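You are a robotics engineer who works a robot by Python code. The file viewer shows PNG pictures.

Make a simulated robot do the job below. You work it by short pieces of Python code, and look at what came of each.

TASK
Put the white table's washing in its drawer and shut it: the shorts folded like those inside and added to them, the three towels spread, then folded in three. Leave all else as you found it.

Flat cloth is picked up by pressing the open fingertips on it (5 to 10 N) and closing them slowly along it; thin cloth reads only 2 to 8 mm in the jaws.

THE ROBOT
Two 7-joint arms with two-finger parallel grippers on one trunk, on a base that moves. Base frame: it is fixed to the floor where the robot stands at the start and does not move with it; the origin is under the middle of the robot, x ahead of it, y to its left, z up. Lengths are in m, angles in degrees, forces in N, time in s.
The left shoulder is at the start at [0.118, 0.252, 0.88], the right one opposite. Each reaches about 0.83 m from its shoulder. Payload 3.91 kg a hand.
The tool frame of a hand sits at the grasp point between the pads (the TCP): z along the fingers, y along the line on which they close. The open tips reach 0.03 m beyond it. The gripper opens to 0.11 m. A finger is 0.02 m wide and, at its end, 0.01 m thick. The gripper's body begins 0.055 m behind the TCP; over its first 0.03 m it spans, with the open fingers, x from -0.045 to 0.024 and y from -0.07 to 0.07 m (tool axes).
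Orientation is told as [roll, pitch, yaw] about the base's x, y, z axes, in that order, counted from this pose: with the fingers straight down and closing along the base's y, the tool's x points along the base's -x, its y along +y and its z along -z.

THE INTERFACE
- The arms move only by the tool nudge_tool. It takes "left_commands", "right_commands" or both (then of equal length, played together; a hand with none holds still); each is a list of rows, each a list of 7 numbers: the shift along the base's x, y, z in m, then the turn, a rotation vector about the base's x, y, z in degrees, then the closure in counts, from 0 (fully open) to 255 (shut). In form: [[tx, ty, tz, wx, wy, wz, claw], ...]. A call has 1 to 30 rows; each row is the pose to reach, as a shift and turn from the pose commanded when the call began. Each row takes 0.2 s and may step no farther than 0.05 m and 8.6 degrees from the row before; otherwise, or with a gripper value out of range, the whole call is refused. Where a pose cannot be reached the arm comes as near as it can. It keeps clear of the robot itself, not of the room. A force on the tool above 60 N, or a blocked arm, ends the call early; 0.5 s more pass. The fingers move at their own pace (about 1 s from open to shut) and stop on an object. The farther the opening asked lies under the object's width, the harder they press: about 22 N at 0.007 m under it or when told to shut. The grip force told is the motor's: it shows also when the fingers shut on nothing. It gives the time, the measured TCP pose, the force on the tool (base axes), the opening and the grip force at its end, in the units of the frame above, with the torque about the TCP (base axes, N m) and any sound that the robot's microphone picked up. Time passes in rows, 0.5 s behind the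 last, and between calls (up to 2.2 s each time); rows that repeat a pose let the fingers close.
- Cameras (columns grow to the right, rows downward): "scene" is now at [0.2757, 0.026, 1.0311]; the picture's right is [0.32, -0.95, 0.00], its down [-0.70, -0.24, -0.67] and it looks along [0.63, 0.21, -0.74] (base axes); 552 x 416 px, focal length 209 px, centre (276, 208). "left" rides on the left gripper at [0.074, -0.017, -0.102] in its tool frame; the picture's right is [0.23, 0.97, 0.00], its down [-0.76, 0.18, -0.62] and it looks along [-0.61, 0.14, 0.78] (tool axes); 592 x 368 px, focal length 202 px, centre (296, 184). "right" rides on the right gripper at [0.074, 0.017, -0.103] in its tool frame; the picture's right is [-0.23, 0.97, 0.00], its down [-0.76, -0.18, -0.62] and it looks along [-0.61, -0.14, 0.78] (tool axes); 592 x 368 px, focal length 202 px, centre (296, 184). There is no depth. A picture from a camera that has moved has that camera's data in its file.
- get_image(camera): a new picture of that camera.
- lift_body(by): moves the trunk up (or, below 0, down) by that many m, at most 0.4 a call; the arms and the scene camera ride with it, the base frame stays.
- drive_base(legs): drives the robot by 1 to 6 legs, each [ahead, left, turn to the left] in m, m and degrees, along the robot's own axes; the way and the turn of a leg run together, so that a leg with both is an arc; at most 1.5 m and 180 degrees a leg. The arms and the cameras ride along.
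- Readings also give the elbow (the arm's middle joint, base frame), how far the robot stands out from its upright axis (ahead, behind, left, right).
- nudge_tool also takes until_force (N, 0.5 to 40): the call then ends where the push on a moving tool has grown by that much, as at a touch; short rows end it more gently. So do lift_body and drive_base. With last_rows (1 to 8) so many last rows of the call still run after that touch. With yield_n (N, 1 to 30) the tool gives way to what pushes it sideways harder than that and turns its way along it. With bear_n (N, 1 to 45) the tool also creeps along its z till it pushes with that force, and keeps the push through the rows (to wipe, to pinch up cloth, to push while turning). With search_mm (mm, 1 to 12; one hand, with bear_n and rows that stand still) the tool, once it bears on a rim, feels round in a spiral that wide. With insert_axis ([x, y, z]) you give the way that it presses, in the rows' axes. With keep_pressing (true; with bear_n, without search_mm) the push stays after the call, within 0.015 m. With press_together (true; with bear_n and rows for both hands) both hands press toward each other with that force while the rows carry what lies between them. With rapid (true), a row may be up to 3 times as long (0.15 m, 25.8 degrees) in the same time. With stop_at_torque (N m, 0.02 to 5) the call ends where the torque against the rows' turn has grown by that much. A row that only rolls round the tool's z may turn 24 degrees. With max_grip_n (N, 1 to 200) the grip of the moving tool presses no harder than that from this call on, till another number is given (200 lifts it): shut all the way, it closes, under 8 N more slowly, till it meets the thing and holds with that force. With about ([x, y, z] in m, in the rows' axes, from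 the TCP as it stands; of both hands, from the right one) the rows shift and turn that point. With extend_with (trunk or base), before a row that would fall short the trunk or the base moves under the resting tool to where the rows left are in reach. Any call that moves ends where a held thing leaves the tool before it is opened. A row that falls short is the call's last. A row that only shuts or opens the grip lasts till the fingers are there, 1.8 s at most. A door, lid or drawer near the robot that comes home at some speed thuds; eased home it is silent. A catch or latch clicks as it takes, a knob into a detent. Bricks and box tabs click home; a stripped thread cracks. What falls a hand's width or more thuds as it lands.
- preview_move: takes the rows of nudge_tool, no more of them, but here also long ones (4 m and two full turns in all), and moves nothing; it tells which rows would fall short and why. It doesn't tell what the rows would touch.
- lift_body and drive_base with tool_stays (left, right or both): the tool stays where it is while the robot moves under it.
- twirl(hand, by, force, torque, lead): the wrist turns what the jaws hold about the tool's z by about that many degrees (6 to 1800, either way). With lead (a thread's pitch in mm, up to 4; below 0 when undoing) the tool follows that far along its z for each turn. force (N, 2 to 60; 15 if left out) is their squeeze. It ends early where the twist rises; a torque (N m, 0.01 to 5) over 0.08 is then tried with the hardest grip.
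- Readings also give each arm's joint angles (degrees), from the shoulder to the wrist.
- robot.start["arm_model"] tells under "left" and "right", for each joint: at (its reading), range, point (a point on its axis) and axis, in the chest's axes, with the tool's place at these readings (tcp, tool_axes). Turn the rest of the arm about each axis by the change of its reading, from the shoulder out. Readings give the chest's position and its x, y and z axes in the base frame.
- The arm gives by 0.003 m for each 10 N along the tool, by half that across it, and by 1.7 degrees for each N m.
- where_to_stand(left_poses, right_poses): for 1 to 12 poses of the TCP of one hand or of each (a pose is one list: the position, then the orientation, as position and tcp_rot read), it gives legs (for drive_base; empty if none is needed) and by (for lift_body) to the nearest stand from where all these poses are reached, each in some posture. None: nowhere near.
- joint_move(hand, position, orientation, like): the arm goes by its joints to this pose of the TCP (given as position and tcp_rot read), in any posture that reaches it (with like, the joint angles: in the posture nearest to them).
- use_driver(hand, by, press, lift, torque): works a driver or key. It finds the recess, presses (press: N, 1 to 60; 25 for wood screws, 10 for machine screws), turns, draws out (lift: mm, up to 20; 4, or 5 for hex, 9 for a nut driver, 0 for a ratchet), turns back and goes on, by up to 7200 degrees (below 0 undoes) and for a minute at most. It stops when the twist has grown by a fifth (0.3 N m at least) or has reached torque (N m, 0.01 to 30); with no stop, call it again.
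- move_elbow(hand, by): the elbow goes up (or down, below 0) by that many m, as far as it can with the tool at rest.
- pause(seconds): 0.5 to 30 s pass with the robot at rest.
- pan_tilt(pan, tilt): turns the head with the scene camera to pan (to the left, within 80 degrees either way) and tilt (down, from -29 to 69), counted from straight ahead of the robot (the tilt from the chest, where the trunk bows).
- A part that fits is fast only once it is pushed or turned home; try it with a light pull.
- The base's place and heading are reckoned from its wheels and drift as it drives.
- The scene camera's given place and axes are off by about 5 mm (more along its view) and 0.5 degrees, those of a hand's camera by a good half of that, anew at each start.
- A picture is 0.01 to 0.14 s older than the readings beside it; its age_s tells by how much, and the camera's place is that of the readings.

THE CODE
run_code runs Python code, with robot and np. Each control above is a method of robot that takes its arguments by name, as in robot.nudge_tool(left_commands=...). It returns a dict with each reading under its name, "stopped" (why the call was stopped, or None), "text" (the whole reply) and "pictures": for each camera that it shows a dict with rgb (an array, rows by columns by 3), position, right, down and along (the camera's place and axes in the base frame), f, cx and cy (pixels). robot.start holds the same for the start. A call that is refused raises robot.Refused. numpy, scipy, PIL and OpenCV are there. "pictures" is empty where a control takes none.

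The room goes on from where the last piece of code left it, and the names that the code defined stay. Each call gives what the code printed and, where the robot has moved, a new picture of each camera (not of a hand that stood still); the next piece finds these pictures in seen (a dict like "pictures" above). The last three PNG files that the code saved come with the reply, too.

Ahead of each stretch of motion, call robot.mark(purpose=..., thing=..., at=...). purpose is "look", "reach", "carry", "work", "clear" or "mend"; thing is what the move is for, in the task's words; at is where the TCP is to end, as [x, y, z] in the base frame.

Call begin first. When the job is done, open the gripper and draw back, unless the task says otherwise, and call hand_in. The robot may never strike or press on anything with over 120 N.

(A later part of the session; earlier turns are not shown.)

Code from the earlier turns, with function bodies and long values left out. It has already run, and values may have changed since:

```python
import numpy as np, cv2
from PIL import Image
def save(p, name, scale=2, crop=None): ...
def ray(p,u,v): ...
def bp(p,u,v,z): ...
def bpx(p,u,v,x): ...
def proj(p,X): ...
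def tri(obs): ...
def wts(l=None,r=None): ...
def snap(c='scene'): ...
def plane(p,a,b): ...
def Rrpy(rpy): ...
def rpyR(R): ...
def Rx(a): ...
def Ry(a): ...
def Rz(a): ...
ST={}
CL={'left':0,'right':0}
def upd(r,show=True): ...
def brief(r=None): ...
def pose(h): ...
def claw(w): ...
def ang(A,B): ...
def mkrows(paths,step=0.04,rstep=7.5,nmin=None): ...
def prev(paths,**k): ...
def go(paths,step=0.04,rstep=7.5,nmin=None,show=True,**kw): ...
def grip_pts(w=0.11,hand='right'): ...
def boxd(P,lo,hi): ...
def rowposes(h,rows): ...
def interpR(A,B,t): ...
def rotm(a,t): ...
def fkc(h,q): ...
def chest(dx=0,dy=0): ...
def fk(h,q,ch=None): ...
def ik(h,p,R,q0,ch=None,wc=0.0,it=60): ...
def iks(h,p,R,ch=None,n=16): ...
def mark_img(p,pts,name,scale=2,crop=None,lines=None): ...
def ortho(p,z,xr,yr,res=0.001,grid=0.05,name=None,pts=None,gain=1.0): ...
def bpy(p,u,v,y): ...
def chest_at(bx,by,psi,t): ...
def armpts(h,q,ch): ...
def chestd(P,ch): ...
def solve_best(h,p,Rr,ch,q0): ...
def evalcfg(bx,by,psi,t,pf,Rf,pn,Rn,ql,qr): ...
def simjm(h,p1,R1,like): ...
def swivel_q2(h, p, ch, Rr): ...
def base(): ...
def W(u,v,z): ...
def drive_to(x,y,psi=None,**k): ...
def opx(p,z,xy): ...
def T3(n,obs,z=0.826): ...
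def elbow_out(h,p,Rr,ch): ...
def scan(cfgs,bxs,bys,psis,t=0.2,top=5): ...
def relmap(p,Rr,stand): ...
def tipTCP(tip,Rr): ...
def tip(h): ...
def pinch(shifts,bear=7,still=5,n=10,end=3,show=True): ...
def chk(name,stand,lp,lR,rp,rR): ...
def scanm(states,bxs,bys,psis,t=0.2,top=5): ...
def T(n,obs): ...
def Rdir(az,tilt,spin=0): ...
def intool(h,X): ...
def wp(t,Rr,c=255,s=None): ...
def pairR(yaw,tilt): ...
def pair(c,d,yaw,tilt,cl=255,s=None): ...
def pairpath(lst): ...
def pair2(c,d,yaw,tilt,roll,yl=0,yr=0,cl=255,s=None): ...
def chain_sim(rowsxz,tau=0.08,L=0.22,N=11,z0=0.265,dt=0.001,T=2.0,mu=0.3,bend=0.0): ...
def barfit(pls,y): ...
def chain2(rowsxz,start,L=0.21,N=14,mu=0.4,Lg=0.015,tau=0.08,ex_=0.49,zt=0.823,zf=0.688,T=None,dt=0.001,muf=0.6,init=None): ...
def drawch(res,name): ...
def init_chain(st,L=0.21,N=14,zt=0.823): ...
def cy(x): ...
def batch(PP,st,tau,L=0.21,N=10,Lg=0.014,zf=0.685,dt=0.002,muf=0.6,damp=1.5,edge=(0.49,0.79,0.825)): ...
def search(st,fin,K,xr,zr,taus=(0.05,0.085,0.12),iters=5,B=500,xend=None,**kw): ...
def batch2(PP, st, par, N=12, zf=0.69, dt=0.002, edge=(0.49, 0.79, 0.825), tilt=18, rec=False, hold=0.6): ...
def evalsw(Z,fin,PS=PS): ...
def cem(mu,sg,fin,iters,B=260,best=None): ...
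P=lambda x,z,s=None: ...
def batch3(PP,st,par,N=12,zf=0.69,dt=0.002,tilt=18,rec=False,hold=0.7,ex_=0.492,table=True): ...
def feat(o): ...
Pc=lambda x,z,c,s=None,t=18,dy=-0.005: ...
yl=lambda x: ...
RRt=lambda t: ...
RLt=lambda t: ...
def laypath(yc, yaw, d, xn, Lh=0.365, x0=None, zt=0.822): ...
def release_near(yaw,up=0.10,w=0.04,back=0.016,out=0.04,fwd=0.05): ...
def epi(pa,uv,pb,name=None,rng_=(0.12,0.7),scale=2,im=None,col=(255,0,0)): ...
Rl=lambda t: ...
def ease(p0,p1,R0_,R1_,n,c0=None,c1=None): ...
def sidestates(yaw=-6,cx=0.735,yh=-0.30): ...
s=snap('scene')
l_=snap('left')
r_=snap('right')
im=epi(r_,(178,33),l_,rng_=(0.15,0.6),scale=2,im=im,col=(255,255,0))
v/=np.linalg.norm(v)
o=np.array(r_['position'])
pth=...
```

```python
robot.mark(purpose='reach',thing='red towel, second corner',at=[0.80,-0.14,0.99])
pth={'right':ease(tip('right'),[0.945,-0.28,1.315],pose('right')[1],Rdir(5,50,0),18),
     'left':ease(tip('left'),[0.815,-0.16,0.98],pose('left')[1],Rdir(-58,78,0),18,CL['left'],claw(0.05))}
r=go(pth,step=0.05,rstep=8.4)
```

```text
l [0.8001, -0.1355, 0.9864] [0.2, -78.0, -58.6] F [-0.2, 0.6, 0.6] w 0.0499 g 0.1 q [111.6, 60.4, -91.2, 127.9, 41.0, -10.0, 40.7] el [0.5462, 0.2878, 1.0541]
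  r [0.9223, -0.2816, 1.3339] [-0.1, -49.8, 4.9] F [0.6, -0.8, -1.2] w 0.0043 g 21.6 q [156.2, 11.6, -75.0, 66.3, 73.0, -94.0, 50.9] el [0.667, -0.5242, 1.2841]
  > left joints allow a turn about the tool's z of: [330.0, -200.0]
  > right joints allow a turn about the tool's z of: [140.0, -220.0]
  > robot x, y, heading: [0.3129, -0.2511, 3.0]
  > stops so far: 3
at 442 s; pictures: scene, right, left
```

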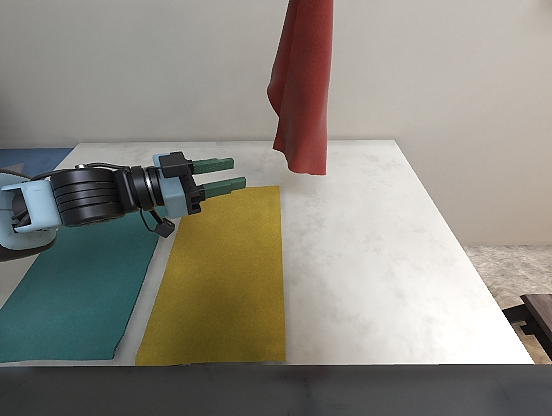

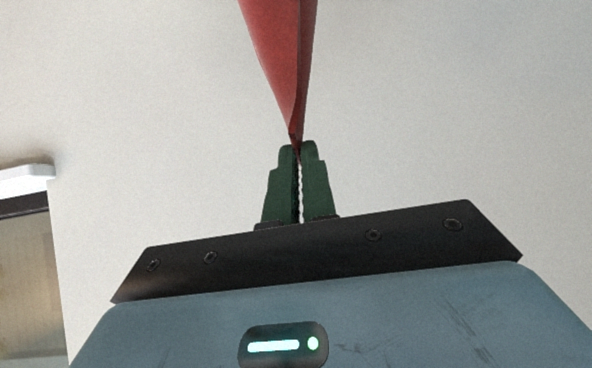

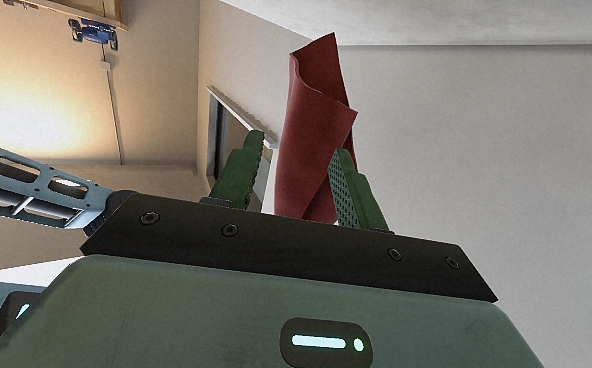

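```python
s=snap('scene'); l_=snap('left'); r_=snap('right')
save(s,'s.png',scale=6,crop=(220,50,350,200))
save(l_,'l.png',scale=5,crop=(230,10,400,220))
print(seen['scene']['rgb'].astype(int).__sub__(s['rgb']).__abs__().max())
```

```text
204
at 443 s; pictures: s.png, l.png
```

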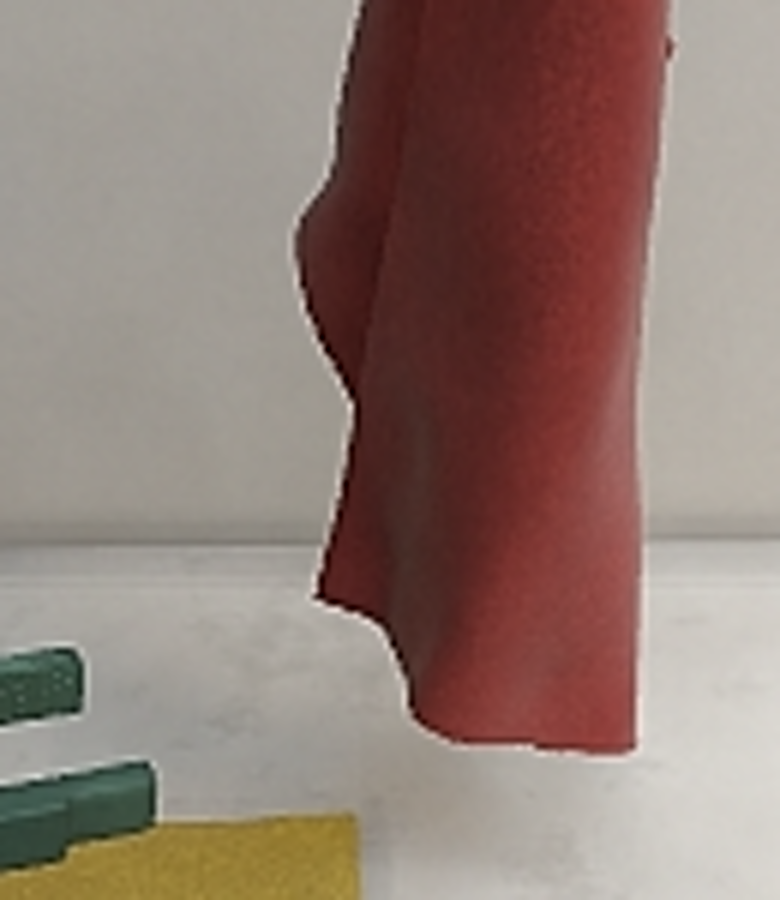

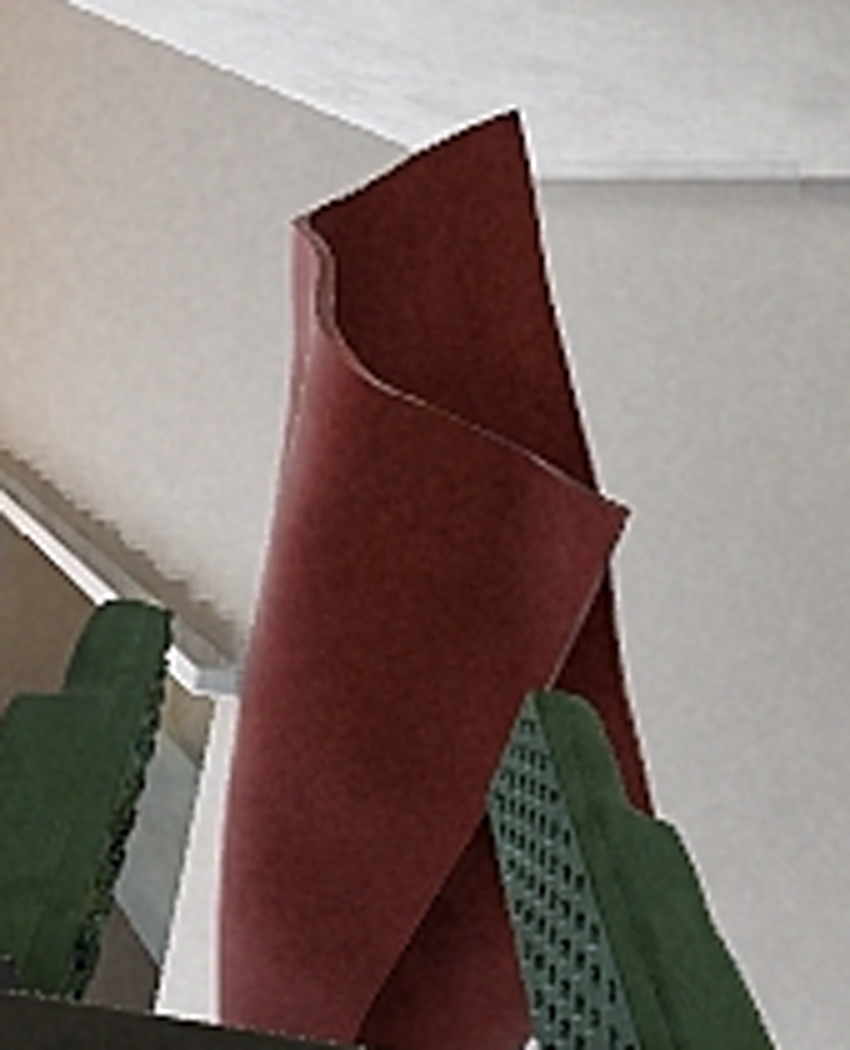

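```python
def redmask(p):
    a=p['rgb'].astype(int);return (a[...,0]>a[...,1]*1.45)&(a[...,0]>a[...,2]*1.4)&(a[...,0]>45)
m0=redmask(s)
s=snap('scene'); l_=snap('left')
print((m0^redmask(s)).sum())
save(s,'s.png',scale=6,crop=(220,50,350,200))
save(l_,'l.png',scale=5,crop=(230,10,400,220))
```

```text
17
at 443 s; pictures: s.png, l.png
```

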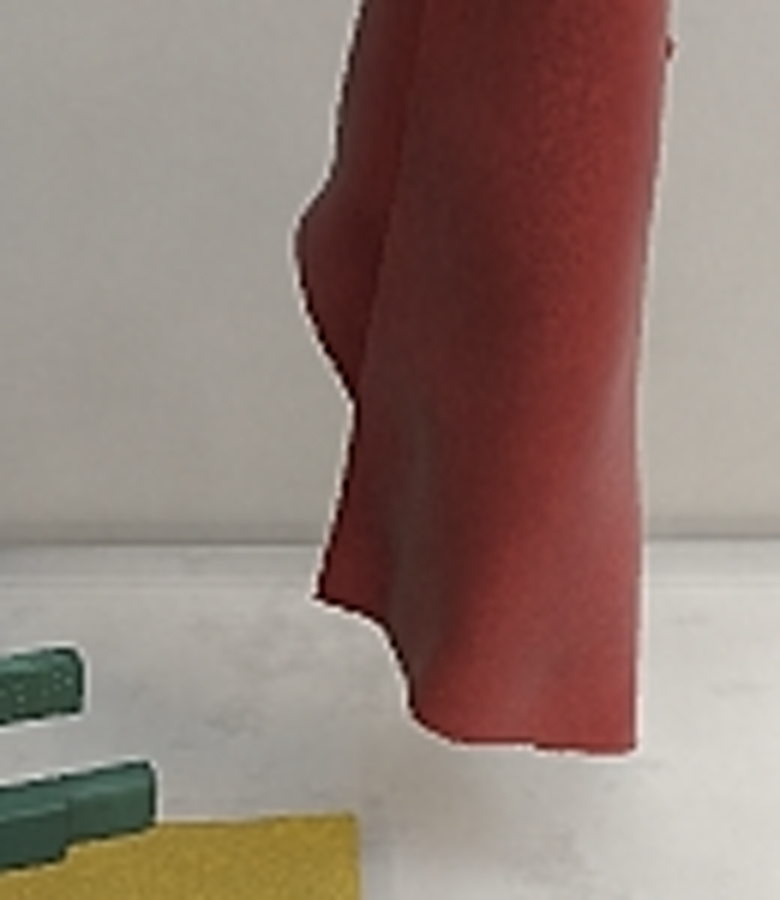

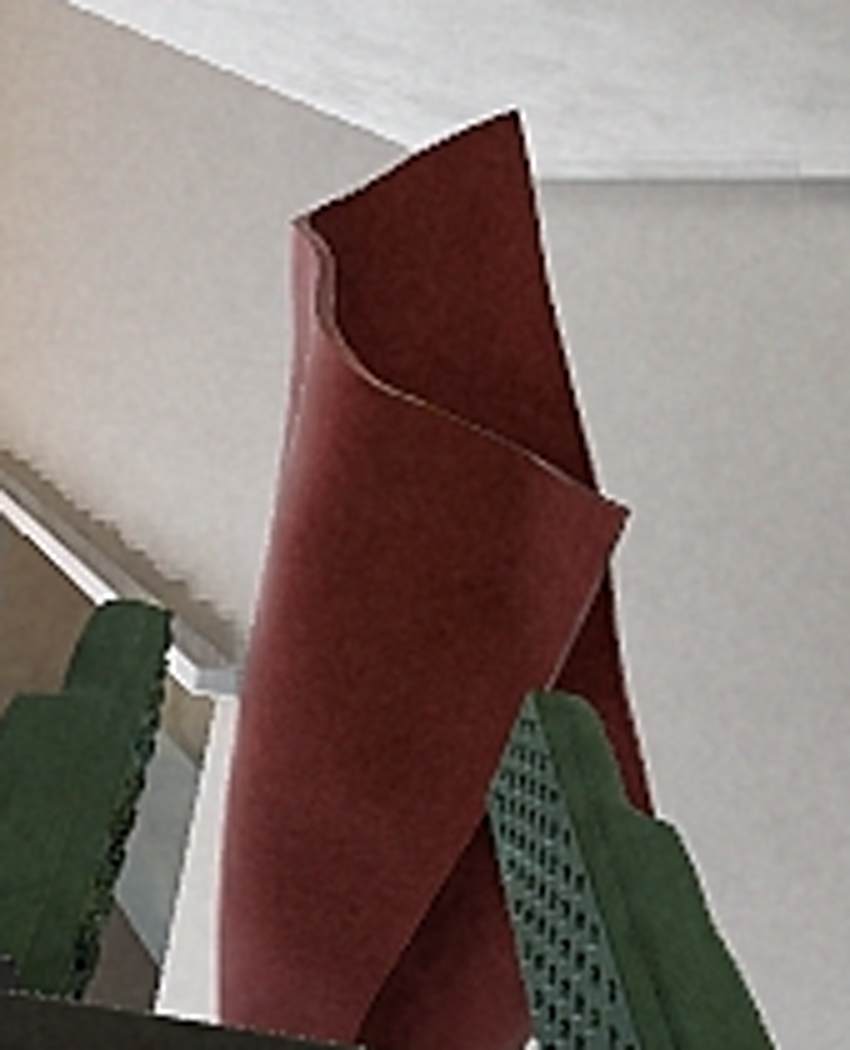

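```python
S=lambda u,v:(s,220+u/6,50+v/6);Lc=lambda u,v:(l_,230+u/5,10+v/5)
E=T('E',[S(316,598),Lc(630,511)])
print(np.linalg.norm(E-tip('right')))
# polyline of the short edge in the scene picture, matched by epipolar lines
pl_s=np.array([(316,598),(350,610),(385,628),(403,665),(410,705),(425,728),(450,742),(540,747),(635,752)])
def match(uvl,poly,F=S):
    best=None
    for a,b in zip(poly[:-1],poly[1:]):
        for t in np.linspace(0,1,30):
            q=a*(1-t)+b*t;X,e=tri([F(*q),Lc(*uvl)]);er=np.abs(e).sum()
            if best is None or er<best[0]: best=(er,X,q)
    return best
for uv in [(590,490),(540,458),(470,425),(400,395),(350,360),(325,300)]:
    b=match(uv,pl_s);print(uv,b[1].round(3),b[2].round(),round(b[0],1))
pl_l=np.array([(316,598),(335,510),(355,410),(375,300),(400,180),(420,30)])
for uv in [(600,570),(555,680),(480,830),(400,970)]:
    b=match(uv,pl_l);print('long',uv,b[1].round(3),b[2].round(),round(b[0],1))
im=epi(l_,(230+518/5,10+110/5),s,rng_=(0.15,0.5),scale=4);Image.fromarray(im[200:800,880:1400]).save('s.png')
```

```text
E [ 0.9263 -0.211   0.9469] [[-0.4, -0.6], [-0.7, -1.1]]
0.37443037435299914
(590, 490) [ 0.922 -0.219  0.946] [335. 605.] 0.0
(540, 458) [ 0.918 -0.234  0.942] [372. 621.] 0.0
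(470, 425) [ 0.902 -0.245  0.939] [398. 655.] 0.0
(400, 395) [ 0.883 -0.249  0.936] [408. 694.] 0.1
(350, 360) [ 0.871 -0.255  0.932] [423. 725.] 0.1
(325, 300) [ 0.875 -0.275  0.92 ] [475. 743.] 0.0
long (600, 570) [ 0.93  -0.216  0.963] [326. 552.] 0.1
long (555, 680) [ 0.934 -0.221  0.993] [342. 476.] 0.2
long (480, 830) [ 0.933 -0.23   1.042] [367. 342.] 0.0
long (400, 970) [ 0.928 -0.239  1.097] [402. 164.] 0.3
at 443 s; pictures: s.png
```

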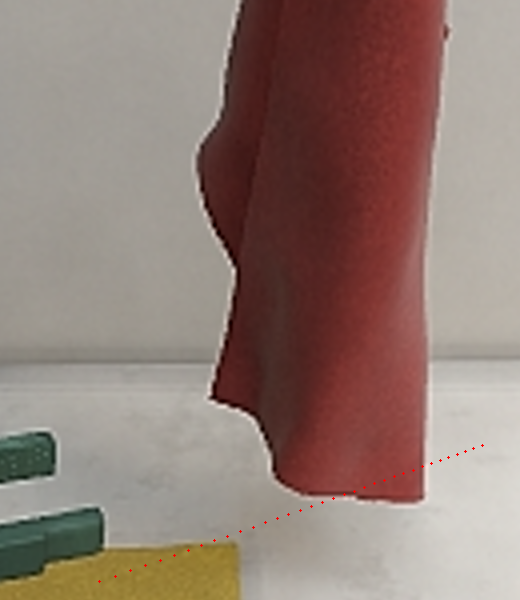

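```python
RE=Rdir(-100,78,0);dE=RE[:,2];tE=E+0.026*dE-0.012*RE[:,0]+[0.001,0,0]
print(tE.round(4))
pre=tE-0.06*dE
t0,R0_=tip('left'),pose('left')[1]
# a flowing curve: Bezier from here by the point before the corner to the grip
P=[]
n=16
for i in range(1,n+1):
    t=i/n;u=t*t*(3-2*t)
    c1=np.array([0.90,-0.145,0.978]);c2=tE-0.11*dE
    p=(1-u)**3*t0+3*u*(1-u)**2*c1+3*u*u*(1-u)*c2+u**3*tE
    P.append(wp(p,interpR(R0_,RE,min(1,u*1.3)),claw(0.05-0.008*u),0.05))
print([ (w[0]+0.03*w[1][:,2]).round(3).tolist() for w in P[5::2]])
o=prev({'left':P},step=0.05,rstep=8.4)
if 'every row is in reach' in o['text']:
    robot.mark(purpose='reach',thing='red towel, second corner',at=tipTCP(tE,RE).tolist())
    r=go({'left':P},step=0.05,rstep=8.4)
    s=snap('scene'); l_=snap('left')
    save(s,'s.png',scale=6,crop=(200,80,350,200))
    save(l_,'l.png',scale=5,crop=(210,40,400,240))
```

```text
[ 0.9225 -0.2385  0.9533]
[[0.882, -0.15, 0.978], [0.908, -0.154, 0.974], [0.923, -0.17, 0.969], [0.927, -0.197, 0.963], [0.925, -0.226, 0.956], [0.922, -0.239, 0.953]]
rows 16
every row is in reach
  l [0.9268, -0.2092, 0.9596] [-1.0, -78.0, -98.9] F [-0.3, 0.7, 0.1] w 0.0441 g 0.1 q [126.6, 17.5, -121.4, 56.5, 17.6, 66.9, 72.2] el [0.6939, 0.096, 1.0991]
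  r [0.9223, -0.2817, 1.3341] [-0.1, -49.8, 4.9] F [0.4, -0.5, -1.2] w 0.0043 g 22.1 q [156.6, 11.4, -74.9, 65.8, 73.1, -94.1, 50.6] el [0.6659, -0.5231, 1.2829]
  > left joints allow a turn about the tool's z of: [270.0, -110.0]
  > robot x, y, heading: [0.3129, -0.2511, 3.0]
  > stops so far: 3
at 447 s; pictures: scene, left, s.png, l.png
```

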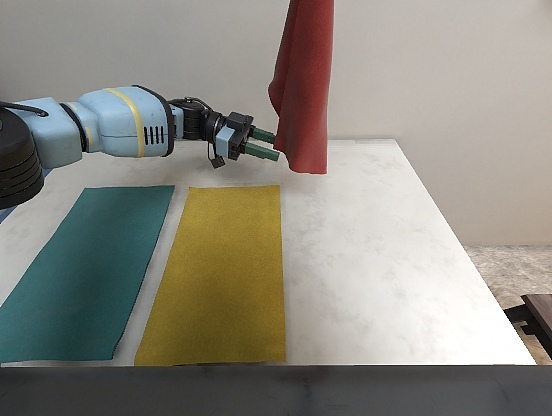

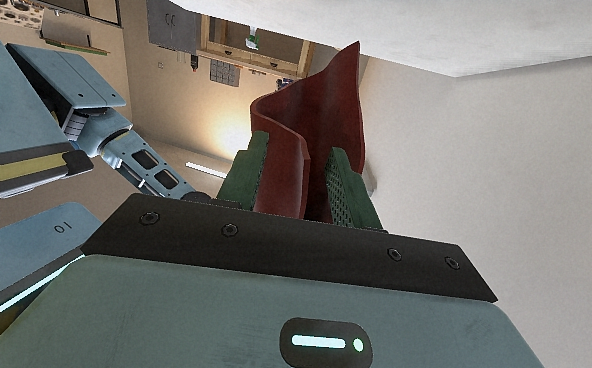

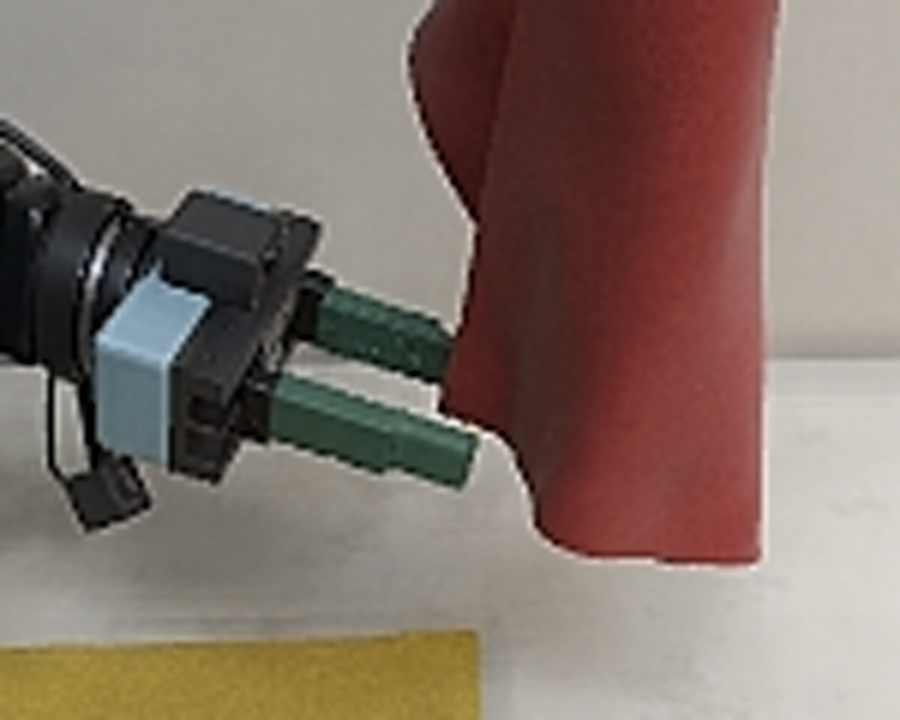

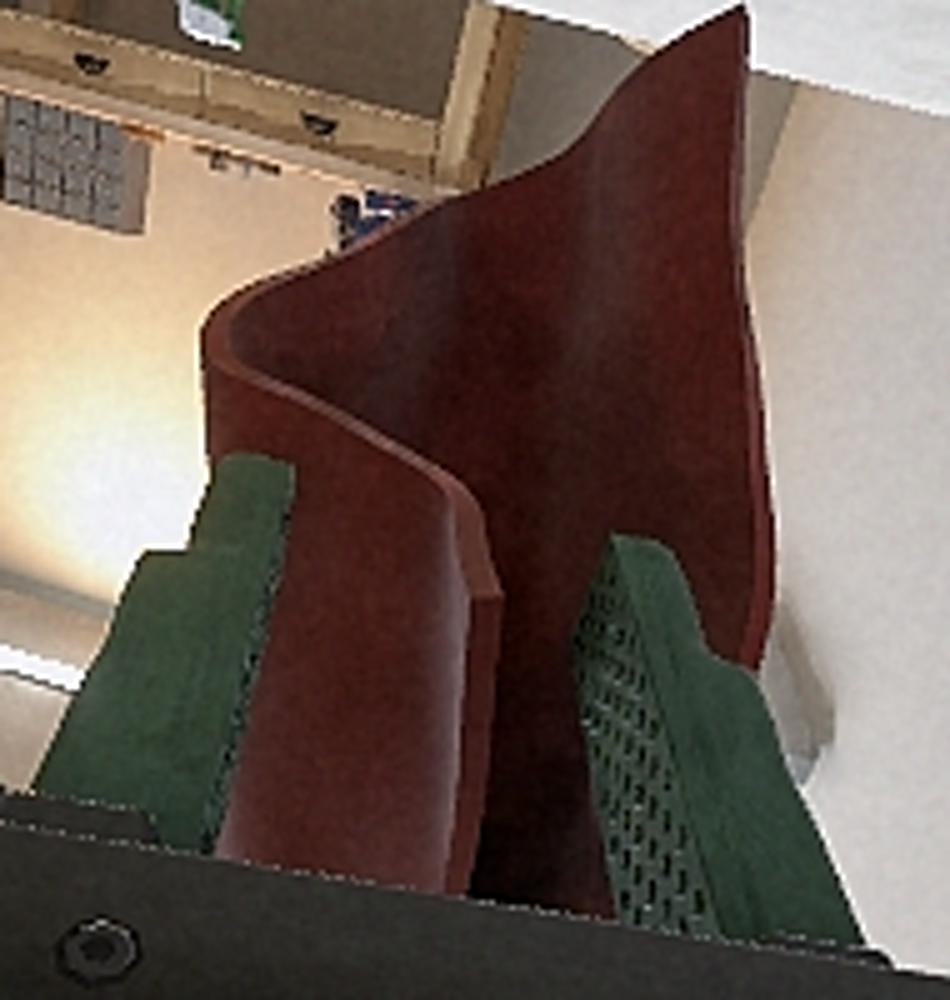

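```python
S=lambda u,v:(s,200+u/6,80+v/6);Lc=lambda u,v:(l_,210+u/5,40+v/5)
E=T('E',[S(438,410),Lc(487,597)]);print(intool('left',E))
print(proj(s,tip('left')+pose('left')[1][:,1]*0.027),proj(s,tip('left')-pose('left')[1][:,1]*0.027), S(468,462)[1:])
```

```text
E [ 0.9294 -0.2122  0.9464] [[-0.1, -0.5], [-0.7, -1.9]]
[0.0124 0.0031 0.0052]
[286.33533229 140.82463853] [281.57573783 154.94344084] (278.0, 157.0)
at 447 s; pictures: none, as the robot has not moved
```

```python
robot.mark(purpose='reach',thing='red towel, second corner',at=pose('left')[0].tolist())
c0=CL['left']
r=upd(robot.nudge_tool(left_commands=[[0,0,0,0,0,0,int(c0+(255-c0)*k/4)] for k in(1,2,3,4)]+[[0,0,0,0,0,0,255]]));CL['left']=255
for yaw in(-6,0,6,12):
    print('yaw',yaw)
    scanm(sidestates(yaw=yaw),[0.22,0.26,0.30,0.34],[-0.16,-0.12,-0.08,-0.04,0.0],[-30,-40,-50,-60],top=3)
```

```text
l [0.9268, -0.2093, 0.9596] [-1.0, -78.0, -98.9] F [-0.2, 0.6, 0.2] w 0.0043 g 5.4 q [126.6, 17.5, -121.4, 56.4, 17.6, 66.9, 72.2] el [0.6939, 0.096, 1.0991]
  r [0.9223, -0.2818, 1.3341] [-0.1, -49.8, 4.9] F [0.6, -0.5, -1.1] w 0.0043 g 22.7 q [156.6, 11.4, -74.9, 65.8, 73.1, -94.1, 50.6] el [0.6659, -0.5231, 1.2829]
  > left joints allow a turn about the tool's z of: [270.0, -110.0]
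  > robot x, y, heading: [0.3129, -0.2511, 3.0]
  > stops so far: 3
yaw -6
   | 3.0 | 0.26 | -0.04 | -50 | q2 [12, 37] L [0.61, 0.4] a0.38 c0.23 | q2 [38, 23] L [0.52, 0.35] a0.38 c0.15 | q2 [57, 3] L [0.46, 0.36] a0.36 c0.12
   | -0.4 | 0.26 | -0.08 | -40 | q2 [0, 48] L [0.62, 0.33] a0.38 c0.19 | q2 [28, 29] L [0.53, 0.29] a0.38 c0.11 | q2 [47, 5] L [0.48, 0.33] a0.35 c0.10
   | -1.0 | 0.22 | -0.04 | -50 | q2 [7, 31] L [0.63, 0.43] a0.37 c0.23 | q2 [37, 18] L [0.55, 0.38] a0.38 c0.17 | q2 [56, -1] L [0.5, 0.4] a0.35 c0.14
yaw 0
   | 5.8 | 0.26 | -0.04 | -50 | q2 [14, 33] L [0.61, 0.43] a0.39 c0.25 | q2 [41, 24] L [0.52, 0.37] a0.39 c0.17 | q2 [60, 6] L [0.45, 0.36] a0.38 c0.13
   | 0.9 | 0.26 | 0.0 | -60 | q2 [26, 20] L [0.6, 0.5] a0.39 c0.25 | q2 [52, 14] L [0.5, 0.43] a0.39 c0.20 | q2 [71, 1] L [0.44, 0.41] a0.38 c0.16
   | 0.8 | 0.26 | -0.08 | -40 | q2 [1, 45] L [0.63, 0.36] a0.39 c0.22 | q2 [31, 30] L [0.53, 0.31] a0.39 c0.13 | q2 [50, 9] L [0.47, 0.32] a0.37 c0.11
yaw 6
   | 7.0 | 0.26 | -0.04 | -50 | q2 [16, 29] L [0.62, 0.46] a0.39 c0.26 | q2 [44, 23] L [0.51, 0.39] a0.39 c0.19 | q2 [63, 8] L [0.44, 0.36] a0.39 c0.15
   | 2.8 | 0.26 | 0.0 | -60 | q2 [28, 14] L [0.61, 0.53] a0.39 c0.25 | q2 [55, 13] L [0.5, 0.45] a0.39 c0.21 | q2 [74, 3] L [0.43, 0.41] a0.39 c0.17
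   | 2.3 | 0.26 | -0.08 | -50 | q2 [26, 27] L [0.59, 0.44] a0.39 c0.23 | q2 [51, 19] L [0.49, 0.37] a0.39 c0.16 | q2 [70, 2] L [0.43, 0.36] a0.38 c0.12
yaw 12
   | 6.6 | 0.26 | -0.04 | -50 | q2 [19, 24] L [0.62, 0.49] a0.40 c0.26 | q2 [48, 22] L [0.51, 0.41] a0.40 c0.20 | q2 [67, 11] L [0.43, 0.37] a0.39 c0.16
   | 4.7 | 0.26 | -0.08 | -50 | q2 [29, 22] L [0.59, 0.47] a0.40 c0.25 | q2 [54, 18] L [0.49, 0.39] a0.40 c0.18 | q2 [73, 5] L [0.42, 0.36] a0.39 c0.13
   | 4.2 | 0.26 | 0.0 | -60 | q2 [32, 8] L [0.61, 0.56] a0.40 c0.25 | q2 [59, 11] L [0.5, 0.47] a0.40 c0.22 | q2 [77, 4] L [0.42, 0.42] a0.39 c0.19
at 453 s; pictures: scene, left
```

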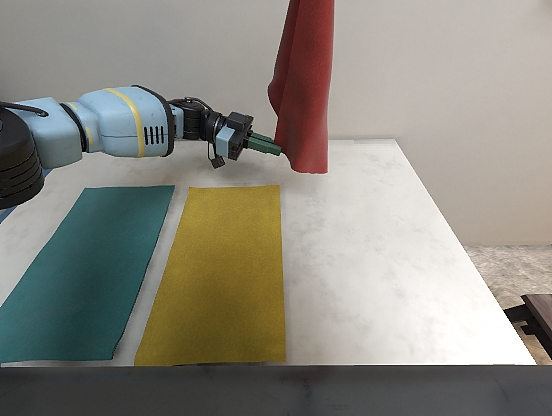

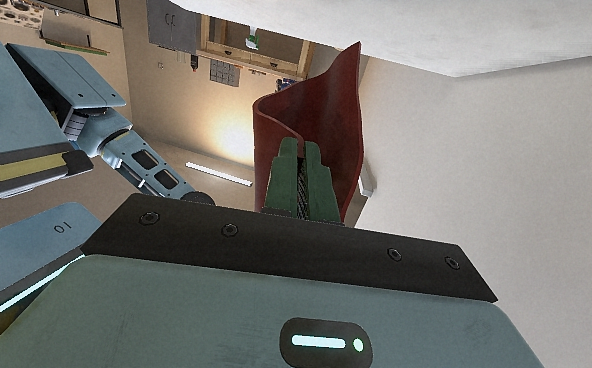

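```python
from scipy.interpolate import PchipInterpolator as PC
def spline(keys,n):
    """keys: list of (t,tip,R); smooth start and end"""
    ts=np.array([k[0] for k in keys],float);f=PC(ts,np.array([k[1] for k in keys],float));out=[]
    for i in range(1,n+1):
        t=i/n;u=(0.5*t+0.5*t*t*(3-2*t))*ts[-1]
        j=min(np.searchsorted(ts,u,side='right')-1,len(ts)-2)
        out.append((f(u),interpR(keys[j][2],keys[j+1][2],(u-ts[j])/(ts[j+1]-ts[j]))))
    return out
RL0,RR0=pose('left')[1],pose('right')[1];RL1=Rdir(-22,50,-90);RR1=Rdir(15,42,-90)
Lk=[(0,tip('left'),RL0),(0.25,[0.935,-0.15,1.01],interpR(RL0,RL1,0.3)),(0.5,[0.96,-0.075,1.09],interpR(RL0,RL1,0.62)),(0.75,[0.98,-0.06,1.135],interpR(RL0,RL1,0.87)),(1,[0.985,-0.06,1.14],RL1)]
Rk=[(0,tip('right'),RR0),(0.25,[0.935,-0.30,1.31],interpR(RR0,RR1,0.25)),(0.5,[0.91,-0.335,1.28],interpR(RR0,RR1,0.5)),(0.75,[0.875,-0.37,1.20],interpR(RR0,RR1,0.75)),(1,[0.86,-0.378,1.14],RR1)]
A=spline(Lk,22);B=spline(Rk,22)
print([round(float(np.linalg.norm(a[0]-b[0])),3) for a,b in zip(A,B)])
pth={'left':[wp(p,R,255,0.05) for p,R in A],'right':[wp(p,R,255,0.05) for p,R in B]}
o=prev(pth,step=0.05,rstep=8.4)
for i in (5,10,15,21): chk(i,(0.3129,-0.2511,3),A[i][0],A[i][1],B[i][0],B[i][1])
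```

```text
[0.361, 0.357, 0.352, 0.347, 0.342, 0.337, 0.333, 0.329, 0.326, 0.326, 0.326, 0.325, 0.326, 0.329, 0.333, 0.334, 0.336, 0.338, 0.339, 0.341, 0.341, 0.342]
rows 22
every row is in reach
5 L q2 30 len 0.553 | R q2 10 len 0.564 arms 0.42 chest 0.31
10 L q2 36 len 0.533 | R q2 20 len 0.523 arms 0.40 chest 0.32
15 L q2 35 len 0.515 | R q2 34 len 0.437 arms 0.39 chest 0.31
21 L q2 35 len 0.496 | R q2 40 len 0.395 arms 0.39 chest 0.30
at 453 s; pictures: scene
```

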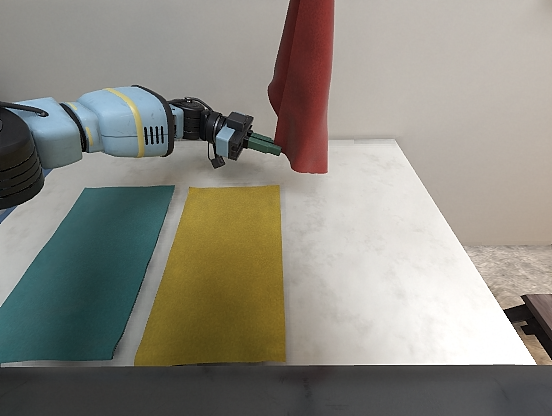

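```python
robot.mark(purpose='work',thing='red towel, spread it',at=pth['left'][-1][0].tolist())
r=go(pth,step=0.05,rstep=8.4)
```

```text
l [0.964, -0.0518, 1.1593] [50.1, 0.2, -112.1] F [-0.5, -0.5, -0.3] w 0.0039 g 5.1 q [153.8, 39.0, -104.4, 89.7, -88.2, 52.1, 120.7] el [0.599, 0.2021, 1.2299]
  r [0.841, -0.3837, 1.1625] [42.0, -0.4, -75.0] F [0.5, -0.4, -0.6] w 0.0043 g 21.7 q [134.5, 41.2, -65.1, 115.0, 76.5, -96.4, 148.5] el [0.6672, -0.6851, 1.162]
  > left joints allow a turn about the tool's z of: [290.0, -50.0]
  > right joints allow a turn about the tool's z of: [20.0, -320.0]
  > robot x, y, heading: [0.3129, -0.2511, 3.0]
  > stops so far: 3
at 458 s; pictures: scene, right, left
```

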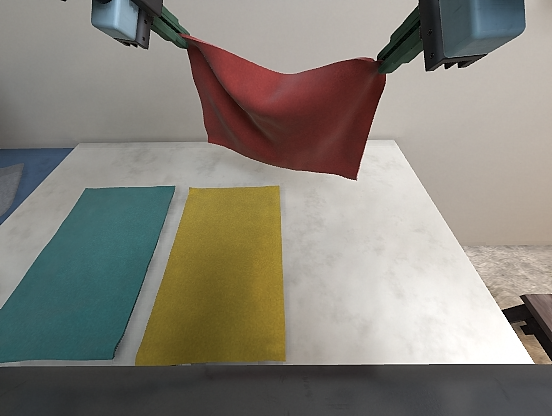

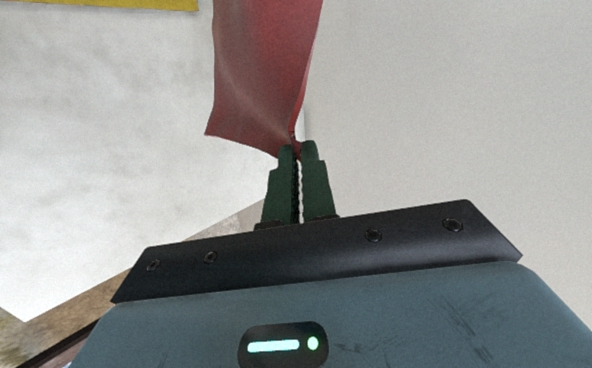

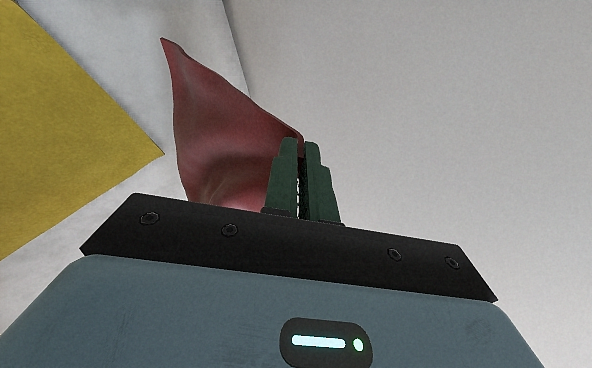

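```python
b,ps=base();loc=lambda p:Rz(-ps)@(p-b)
ctr=np.array([0.26,-0.04,0])+Rz(-50)@loc((pose('left')[0]+pose('right')[0])/2);print(ctr)
robot.mark(purpose='carry',thing='red towel, to the free part of the table',at=ctr.tolist())
r=drive_to(0.265,-0.045,-50)
```

```text
[ 0.64146463 -0.49080497  1.1609    ]
  l [0.8218, -0.4392, 1.1592] [50.0, 0.0, -164.7] F [-0.5, 0.1, 0.0] w 0.0039 g 4.5 q [153.7, 39.1, -104.4, 89.7, -87.9, 52.0, 120.5] el [0.8009, 0.006, 1.23]
  r [0.4835, -0.5436, 1.1625] [42.0, -0.4, -127.5] F [0.2, -0.9, -0.5] w 0.0043 g 22.5 q [134.6, 41.1, -65.1, 114.9, 76.5, -96.4, 148.6] el [0.139, -0.589, 1.162]
  > robot x, y, heading: [0.2675, -0.0463, -49.5]
  > stops so far: 3
at 461 s; pictures: scene, right, left
```

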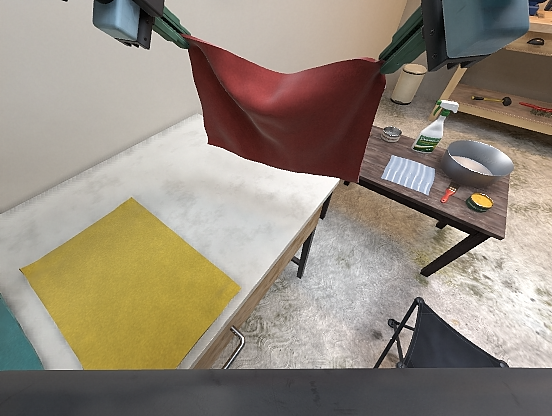

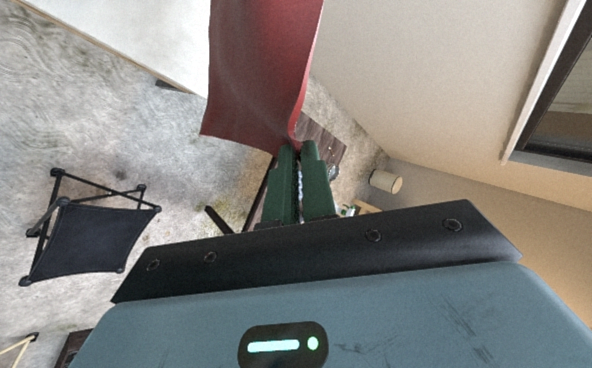

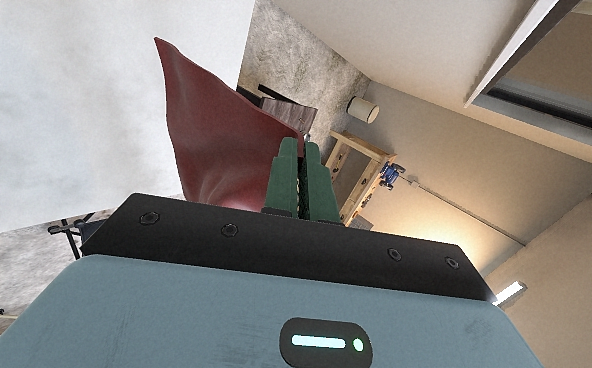

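```python
s=snap('scene'); l_=snap('left'); r_=snap('right')
ortho(s,0.82,(0.40,1.2),(-0.75,0.1),res=0.001,grid=0.05,name='s.png')
for n,u,v in [('Yfar r',132.5,197.5),('Ynear r',240.5,288),('Yfar l',20,269.5),('table fr',341,178),('table br',198.5,114.5)]: print(n,bp(s,u,v,0.82).round(3))
D=T('D',[(s,208,141),(l_,155.5,38)]);S_=T('S',[(s,357,183),(r_,201,133)])
print(tip('left'),tip('right'))
save(s,'l.png',scale=4,crop=(150,0,430,220))
```

```text
Yfar r [ 0.934 -0.232  0.82 ]
Ynear r [ 0.54  -0.256  0.82 ]
Yfar l [0.92  0.019 0.82 ]
table fr [ 0.545 -0.662  0.82 ]
table br [ 1.157 -0.613  0.82 ]
D [ 0.8531 -0.4554  0.9174] [[0.9, -0.8], [-3.2, -2.0]]
S [ 0.4786 -0.5708  0.9133] [[0.1, 0.0], [0.0, -0.2]]
[ 0.82786415 -0.46136682  1.13991637] [ 0.49933096 -0.55594371  1.1402062 ]
at 463 s; pictures: s.png, l.png
```

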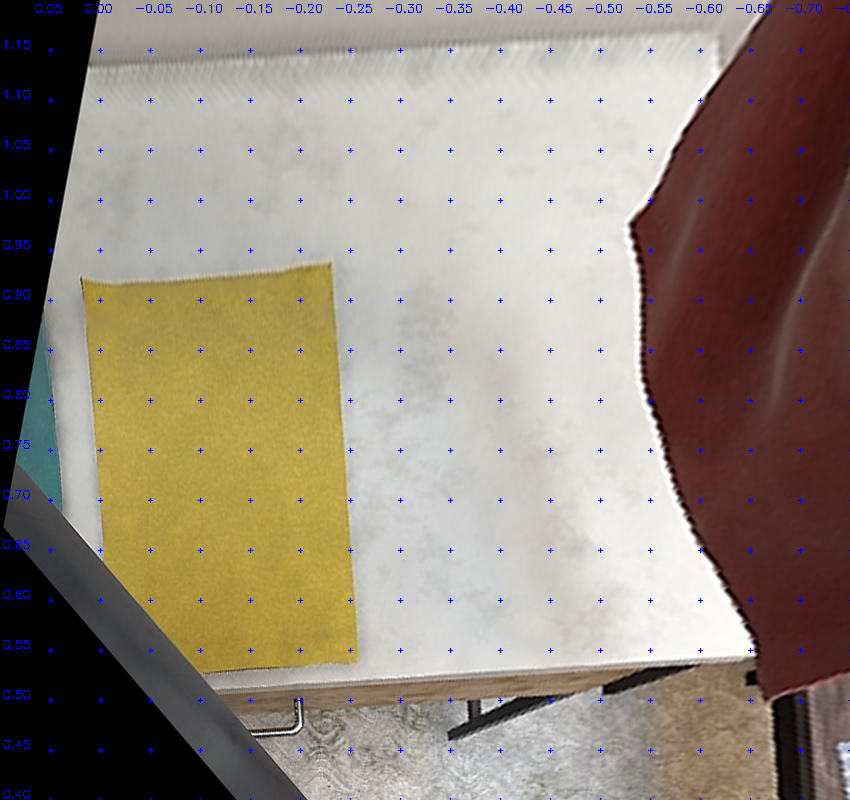

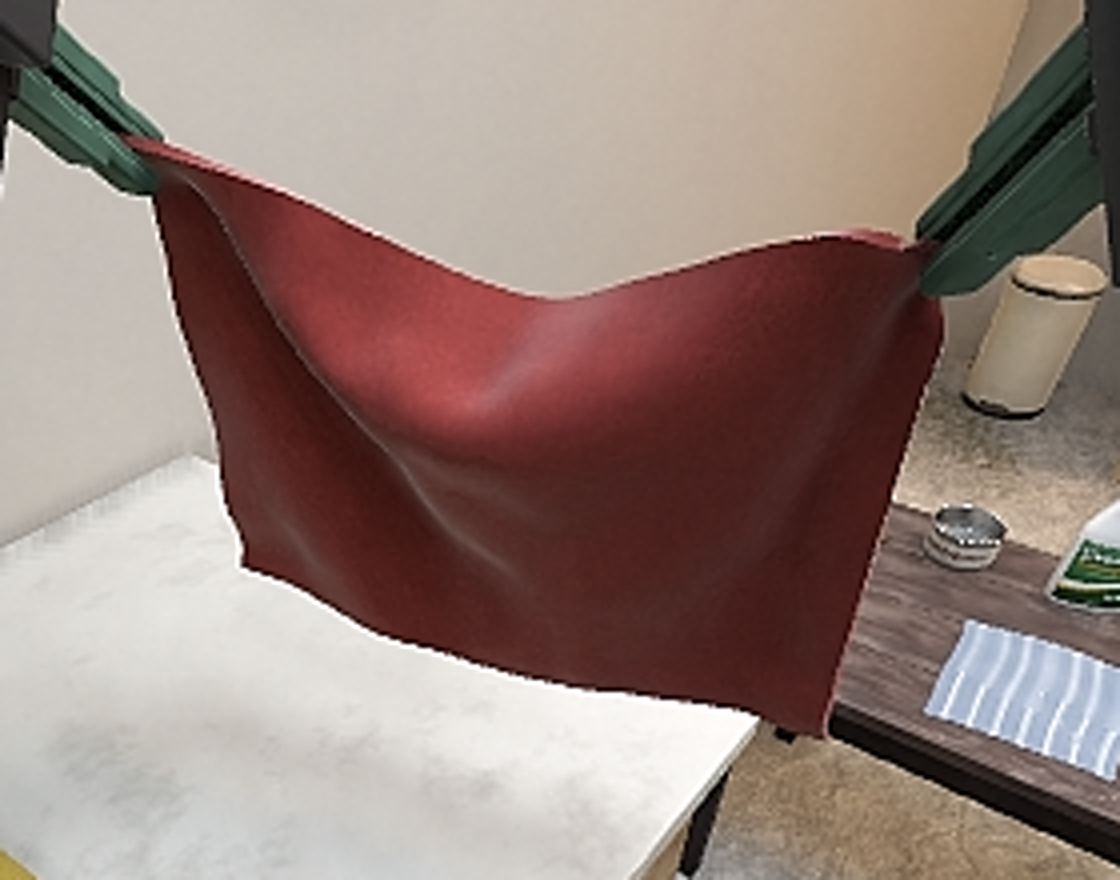

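```python
def sidelay(azr=(-35,-30,-22),tr=(42,38,30),spr=-80,yaw=3.5,xr=0.577,yr=-0.304,dd=0.356):
    e=Rz(yaw)@np.array([1.,0,0]);n=Rz(yaw)@np.array([0,-1.,0]);c=np.array([xr,yr,0.822])
    pts=[(0.262,0.268,0.04),(0.288,0.250,0.014),(0.277,0.230,0.012),(0.225,0.208,0.02),(0.15,0.155,0.03),(0.09,0.098,0.03),(0.035,0.045,0.028),(0,0.013,0.016)]
    Lp=[];Rp=[]
    for d,h,st in pts:
        f=np.clip(1-h/0.25,0,1)
        Lp.append((c+e*dd+n*d+[0,0,h],Rdir(np.interp(f,[0,1],[-70,-82]),np.interp(f,[0,1],[56,42]),-90),st))
        Rp.append((c+n*d+[0,0,h],Rdir(np.interp(f,[0,0.5,1],azr),np.interp(f,[0,0.5,1],tr),spr),st))
    return Lp,Rp
st_=(0.2675,-0.0463,-49.5)
for azr,tr in [((-38,-30,-22),(42,38,30)),((-38,-32,-30),(42,34,22)),((-38,-25,-12),(42,38,34))]:
    Lp,Rp=sidelay(azr,tr);print(azr,tr)
    for i in (1,4,7): chk(i,st_,Lp[i][0],Lp[i][1],Rp[i][0],Rp[i][1])
    pth={'left':[wp(p,R,255,s_) for p,R,s_ in Lp],'right':[wp(p,R,255,s_) for p,R,s_ in Rp]}
    prev(pth)
```

```text
(-38, -30, -22) (42, 38, 30)
1 L q2 18 len 0.607 | R q2 28 len 0.452 arms 0.38 chest 0.31
4 L q2 45 len 0.511 | R q2 21 len 0.369 arms 0.40 chest 0.34
7 L q2 66 len 0.456 | R q2 4 len 0.354 arms 0.38 chest 0.38
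rows 25
every row is in reach
(-38, -32, -30) (42, 34, 22)
1 L q2 18 len 0.607 | R q2 28 len 0.452 arms 0.38 chest 0.31
4 L q2 45 len 0.511 | R q2 20 len 0.380 arms 0.39 chest 0.34
7 L q2 66 len 0.456 | R q2 1 len 0.381 arms 0.37 chest 0.38
rows 25
every row is in reach
(-38, -25, -12) (42, 38, 34)
1 L q2 18 len 0.607 | R q2 28 len 0.452 arms 0.38 chest 0.31
4 L q2 45 len 0.511 | R q2 23 len 0.367 arms 0.40 chest 0.34
7 L q2 66 len 0.456 | R q2 8 len 0.339 arms 0.40 chest 0.38
rows 25
every row is in reach
at 463 s; pictures: scene
```

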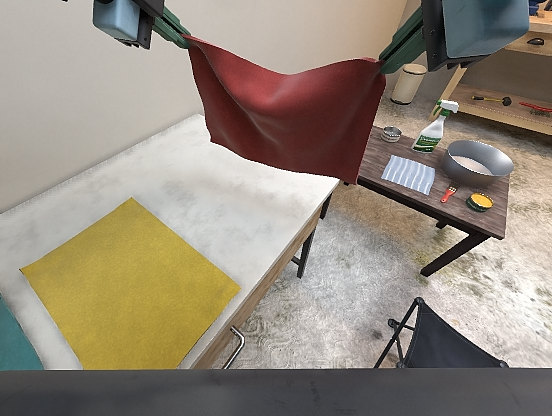

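```python
Lp,Rp=sidelay((-38,-29,-20),(42,38,31),yr=-0.312)
Lp[0]=(*Lp[0][:2],0.028);Rp[0]=(*Rp[0][:2],0.028)
pth={'left':[wp(p,R,255,s_) for p,R,s_ in Lp],'right':[wp(p,R,255,s_) for p,R,s_ in Rp]}
o=prev(pth)
if 'every row is in reach' in o['text']:
    robot.mark(purpose='work',thing='red towel, lay it flat',at=pth['left'][-1][0].tolist())
    r=go(pth,max_grip_n=200)
```

```text
rows 27
every row is in reach
  l [0.9293, -0.2691, 0.8575] [42.7, 0.0, -171.6] F [-0.1, 0.4, 0.5] w 0.0039 g 4.6 q [126.7, 67.7, -112.9, 98.7, -88.3, 29.7, 87.1] el [0.8299, 0.1421, 1.0902]
  r [0.5623, -0.3054, 0.8608] [31.6, -5.2, -102.4] F [0.3, -1.1, 0.3] w 0.0043 g 21.9 q [105.4, 11.2, -90.1, 124.5, 44.0, -91.8, 161.9] el [0.3039, -0.5297, 0.998]
  > left joints allow a turn about the tool's z of: [260.0, -80.0]
  > right joints allow a turn about the tool's z of: [50.0, -230.0]
  > robot x, y, heading: [0.2676, -0.0459, -49.5]
  > stops so far: 3
at 469 s; pictures: scene, right, left
```

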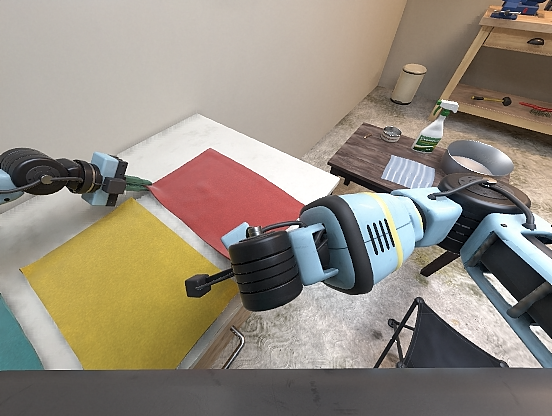

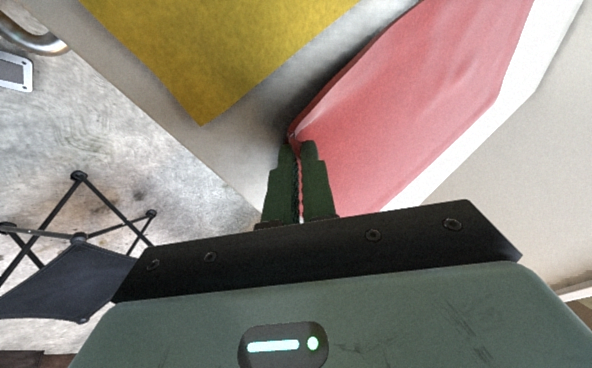

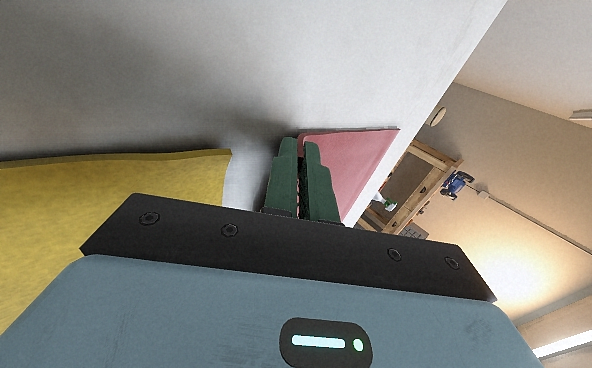

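```python
import linecache,re
ks=[k for k in linecache.cache if not k.endswith('.py') or 'piece' in k or 'code' in k]
print(len(ks),ks[:5],ks[-3:]);print(go.__code__.co_filename,sidelay.__code__.co_filename)
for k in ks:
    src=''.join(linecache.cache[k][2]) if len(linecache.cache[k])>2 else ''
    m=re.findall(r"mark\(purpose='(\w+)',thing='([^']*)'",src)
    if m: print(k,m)
```

```text
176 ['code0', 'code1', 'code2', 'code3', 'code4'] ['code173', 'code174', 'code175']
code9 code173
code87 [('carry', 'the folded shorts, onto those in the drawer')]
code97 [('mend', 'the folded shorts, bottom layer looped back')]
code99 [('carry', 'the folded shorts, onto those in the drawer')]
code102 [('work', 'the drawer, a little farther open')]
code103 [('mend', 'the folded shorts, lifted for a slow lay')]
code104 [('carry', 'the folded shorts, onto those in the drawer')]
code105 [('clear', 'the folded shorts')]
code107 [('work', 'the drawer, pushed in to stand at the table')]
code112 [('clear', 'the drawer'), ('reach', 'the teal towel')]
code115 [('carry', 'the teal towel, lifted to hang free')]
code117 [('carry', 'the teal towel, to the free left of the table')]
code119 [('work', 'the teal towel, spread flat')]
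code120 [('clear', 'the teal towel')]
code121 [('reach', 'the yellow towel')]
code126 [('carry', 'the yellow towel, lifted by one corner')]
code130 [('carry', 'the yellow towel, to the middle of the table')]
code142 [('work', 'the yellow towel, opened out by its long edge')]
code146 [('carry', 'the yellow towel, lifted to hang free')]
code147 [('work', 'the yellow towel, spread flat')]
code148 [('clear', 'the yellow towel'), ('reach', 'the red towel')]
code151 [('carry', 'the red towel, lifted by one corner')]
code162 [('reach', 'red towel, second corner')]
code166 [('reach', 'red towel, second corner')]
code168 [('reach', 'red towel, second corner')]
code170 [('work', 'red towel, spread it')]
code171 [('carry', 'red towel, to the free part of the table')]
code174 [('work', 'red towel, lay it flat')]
at 469 s; pictures: none, as the robot has not moved
```

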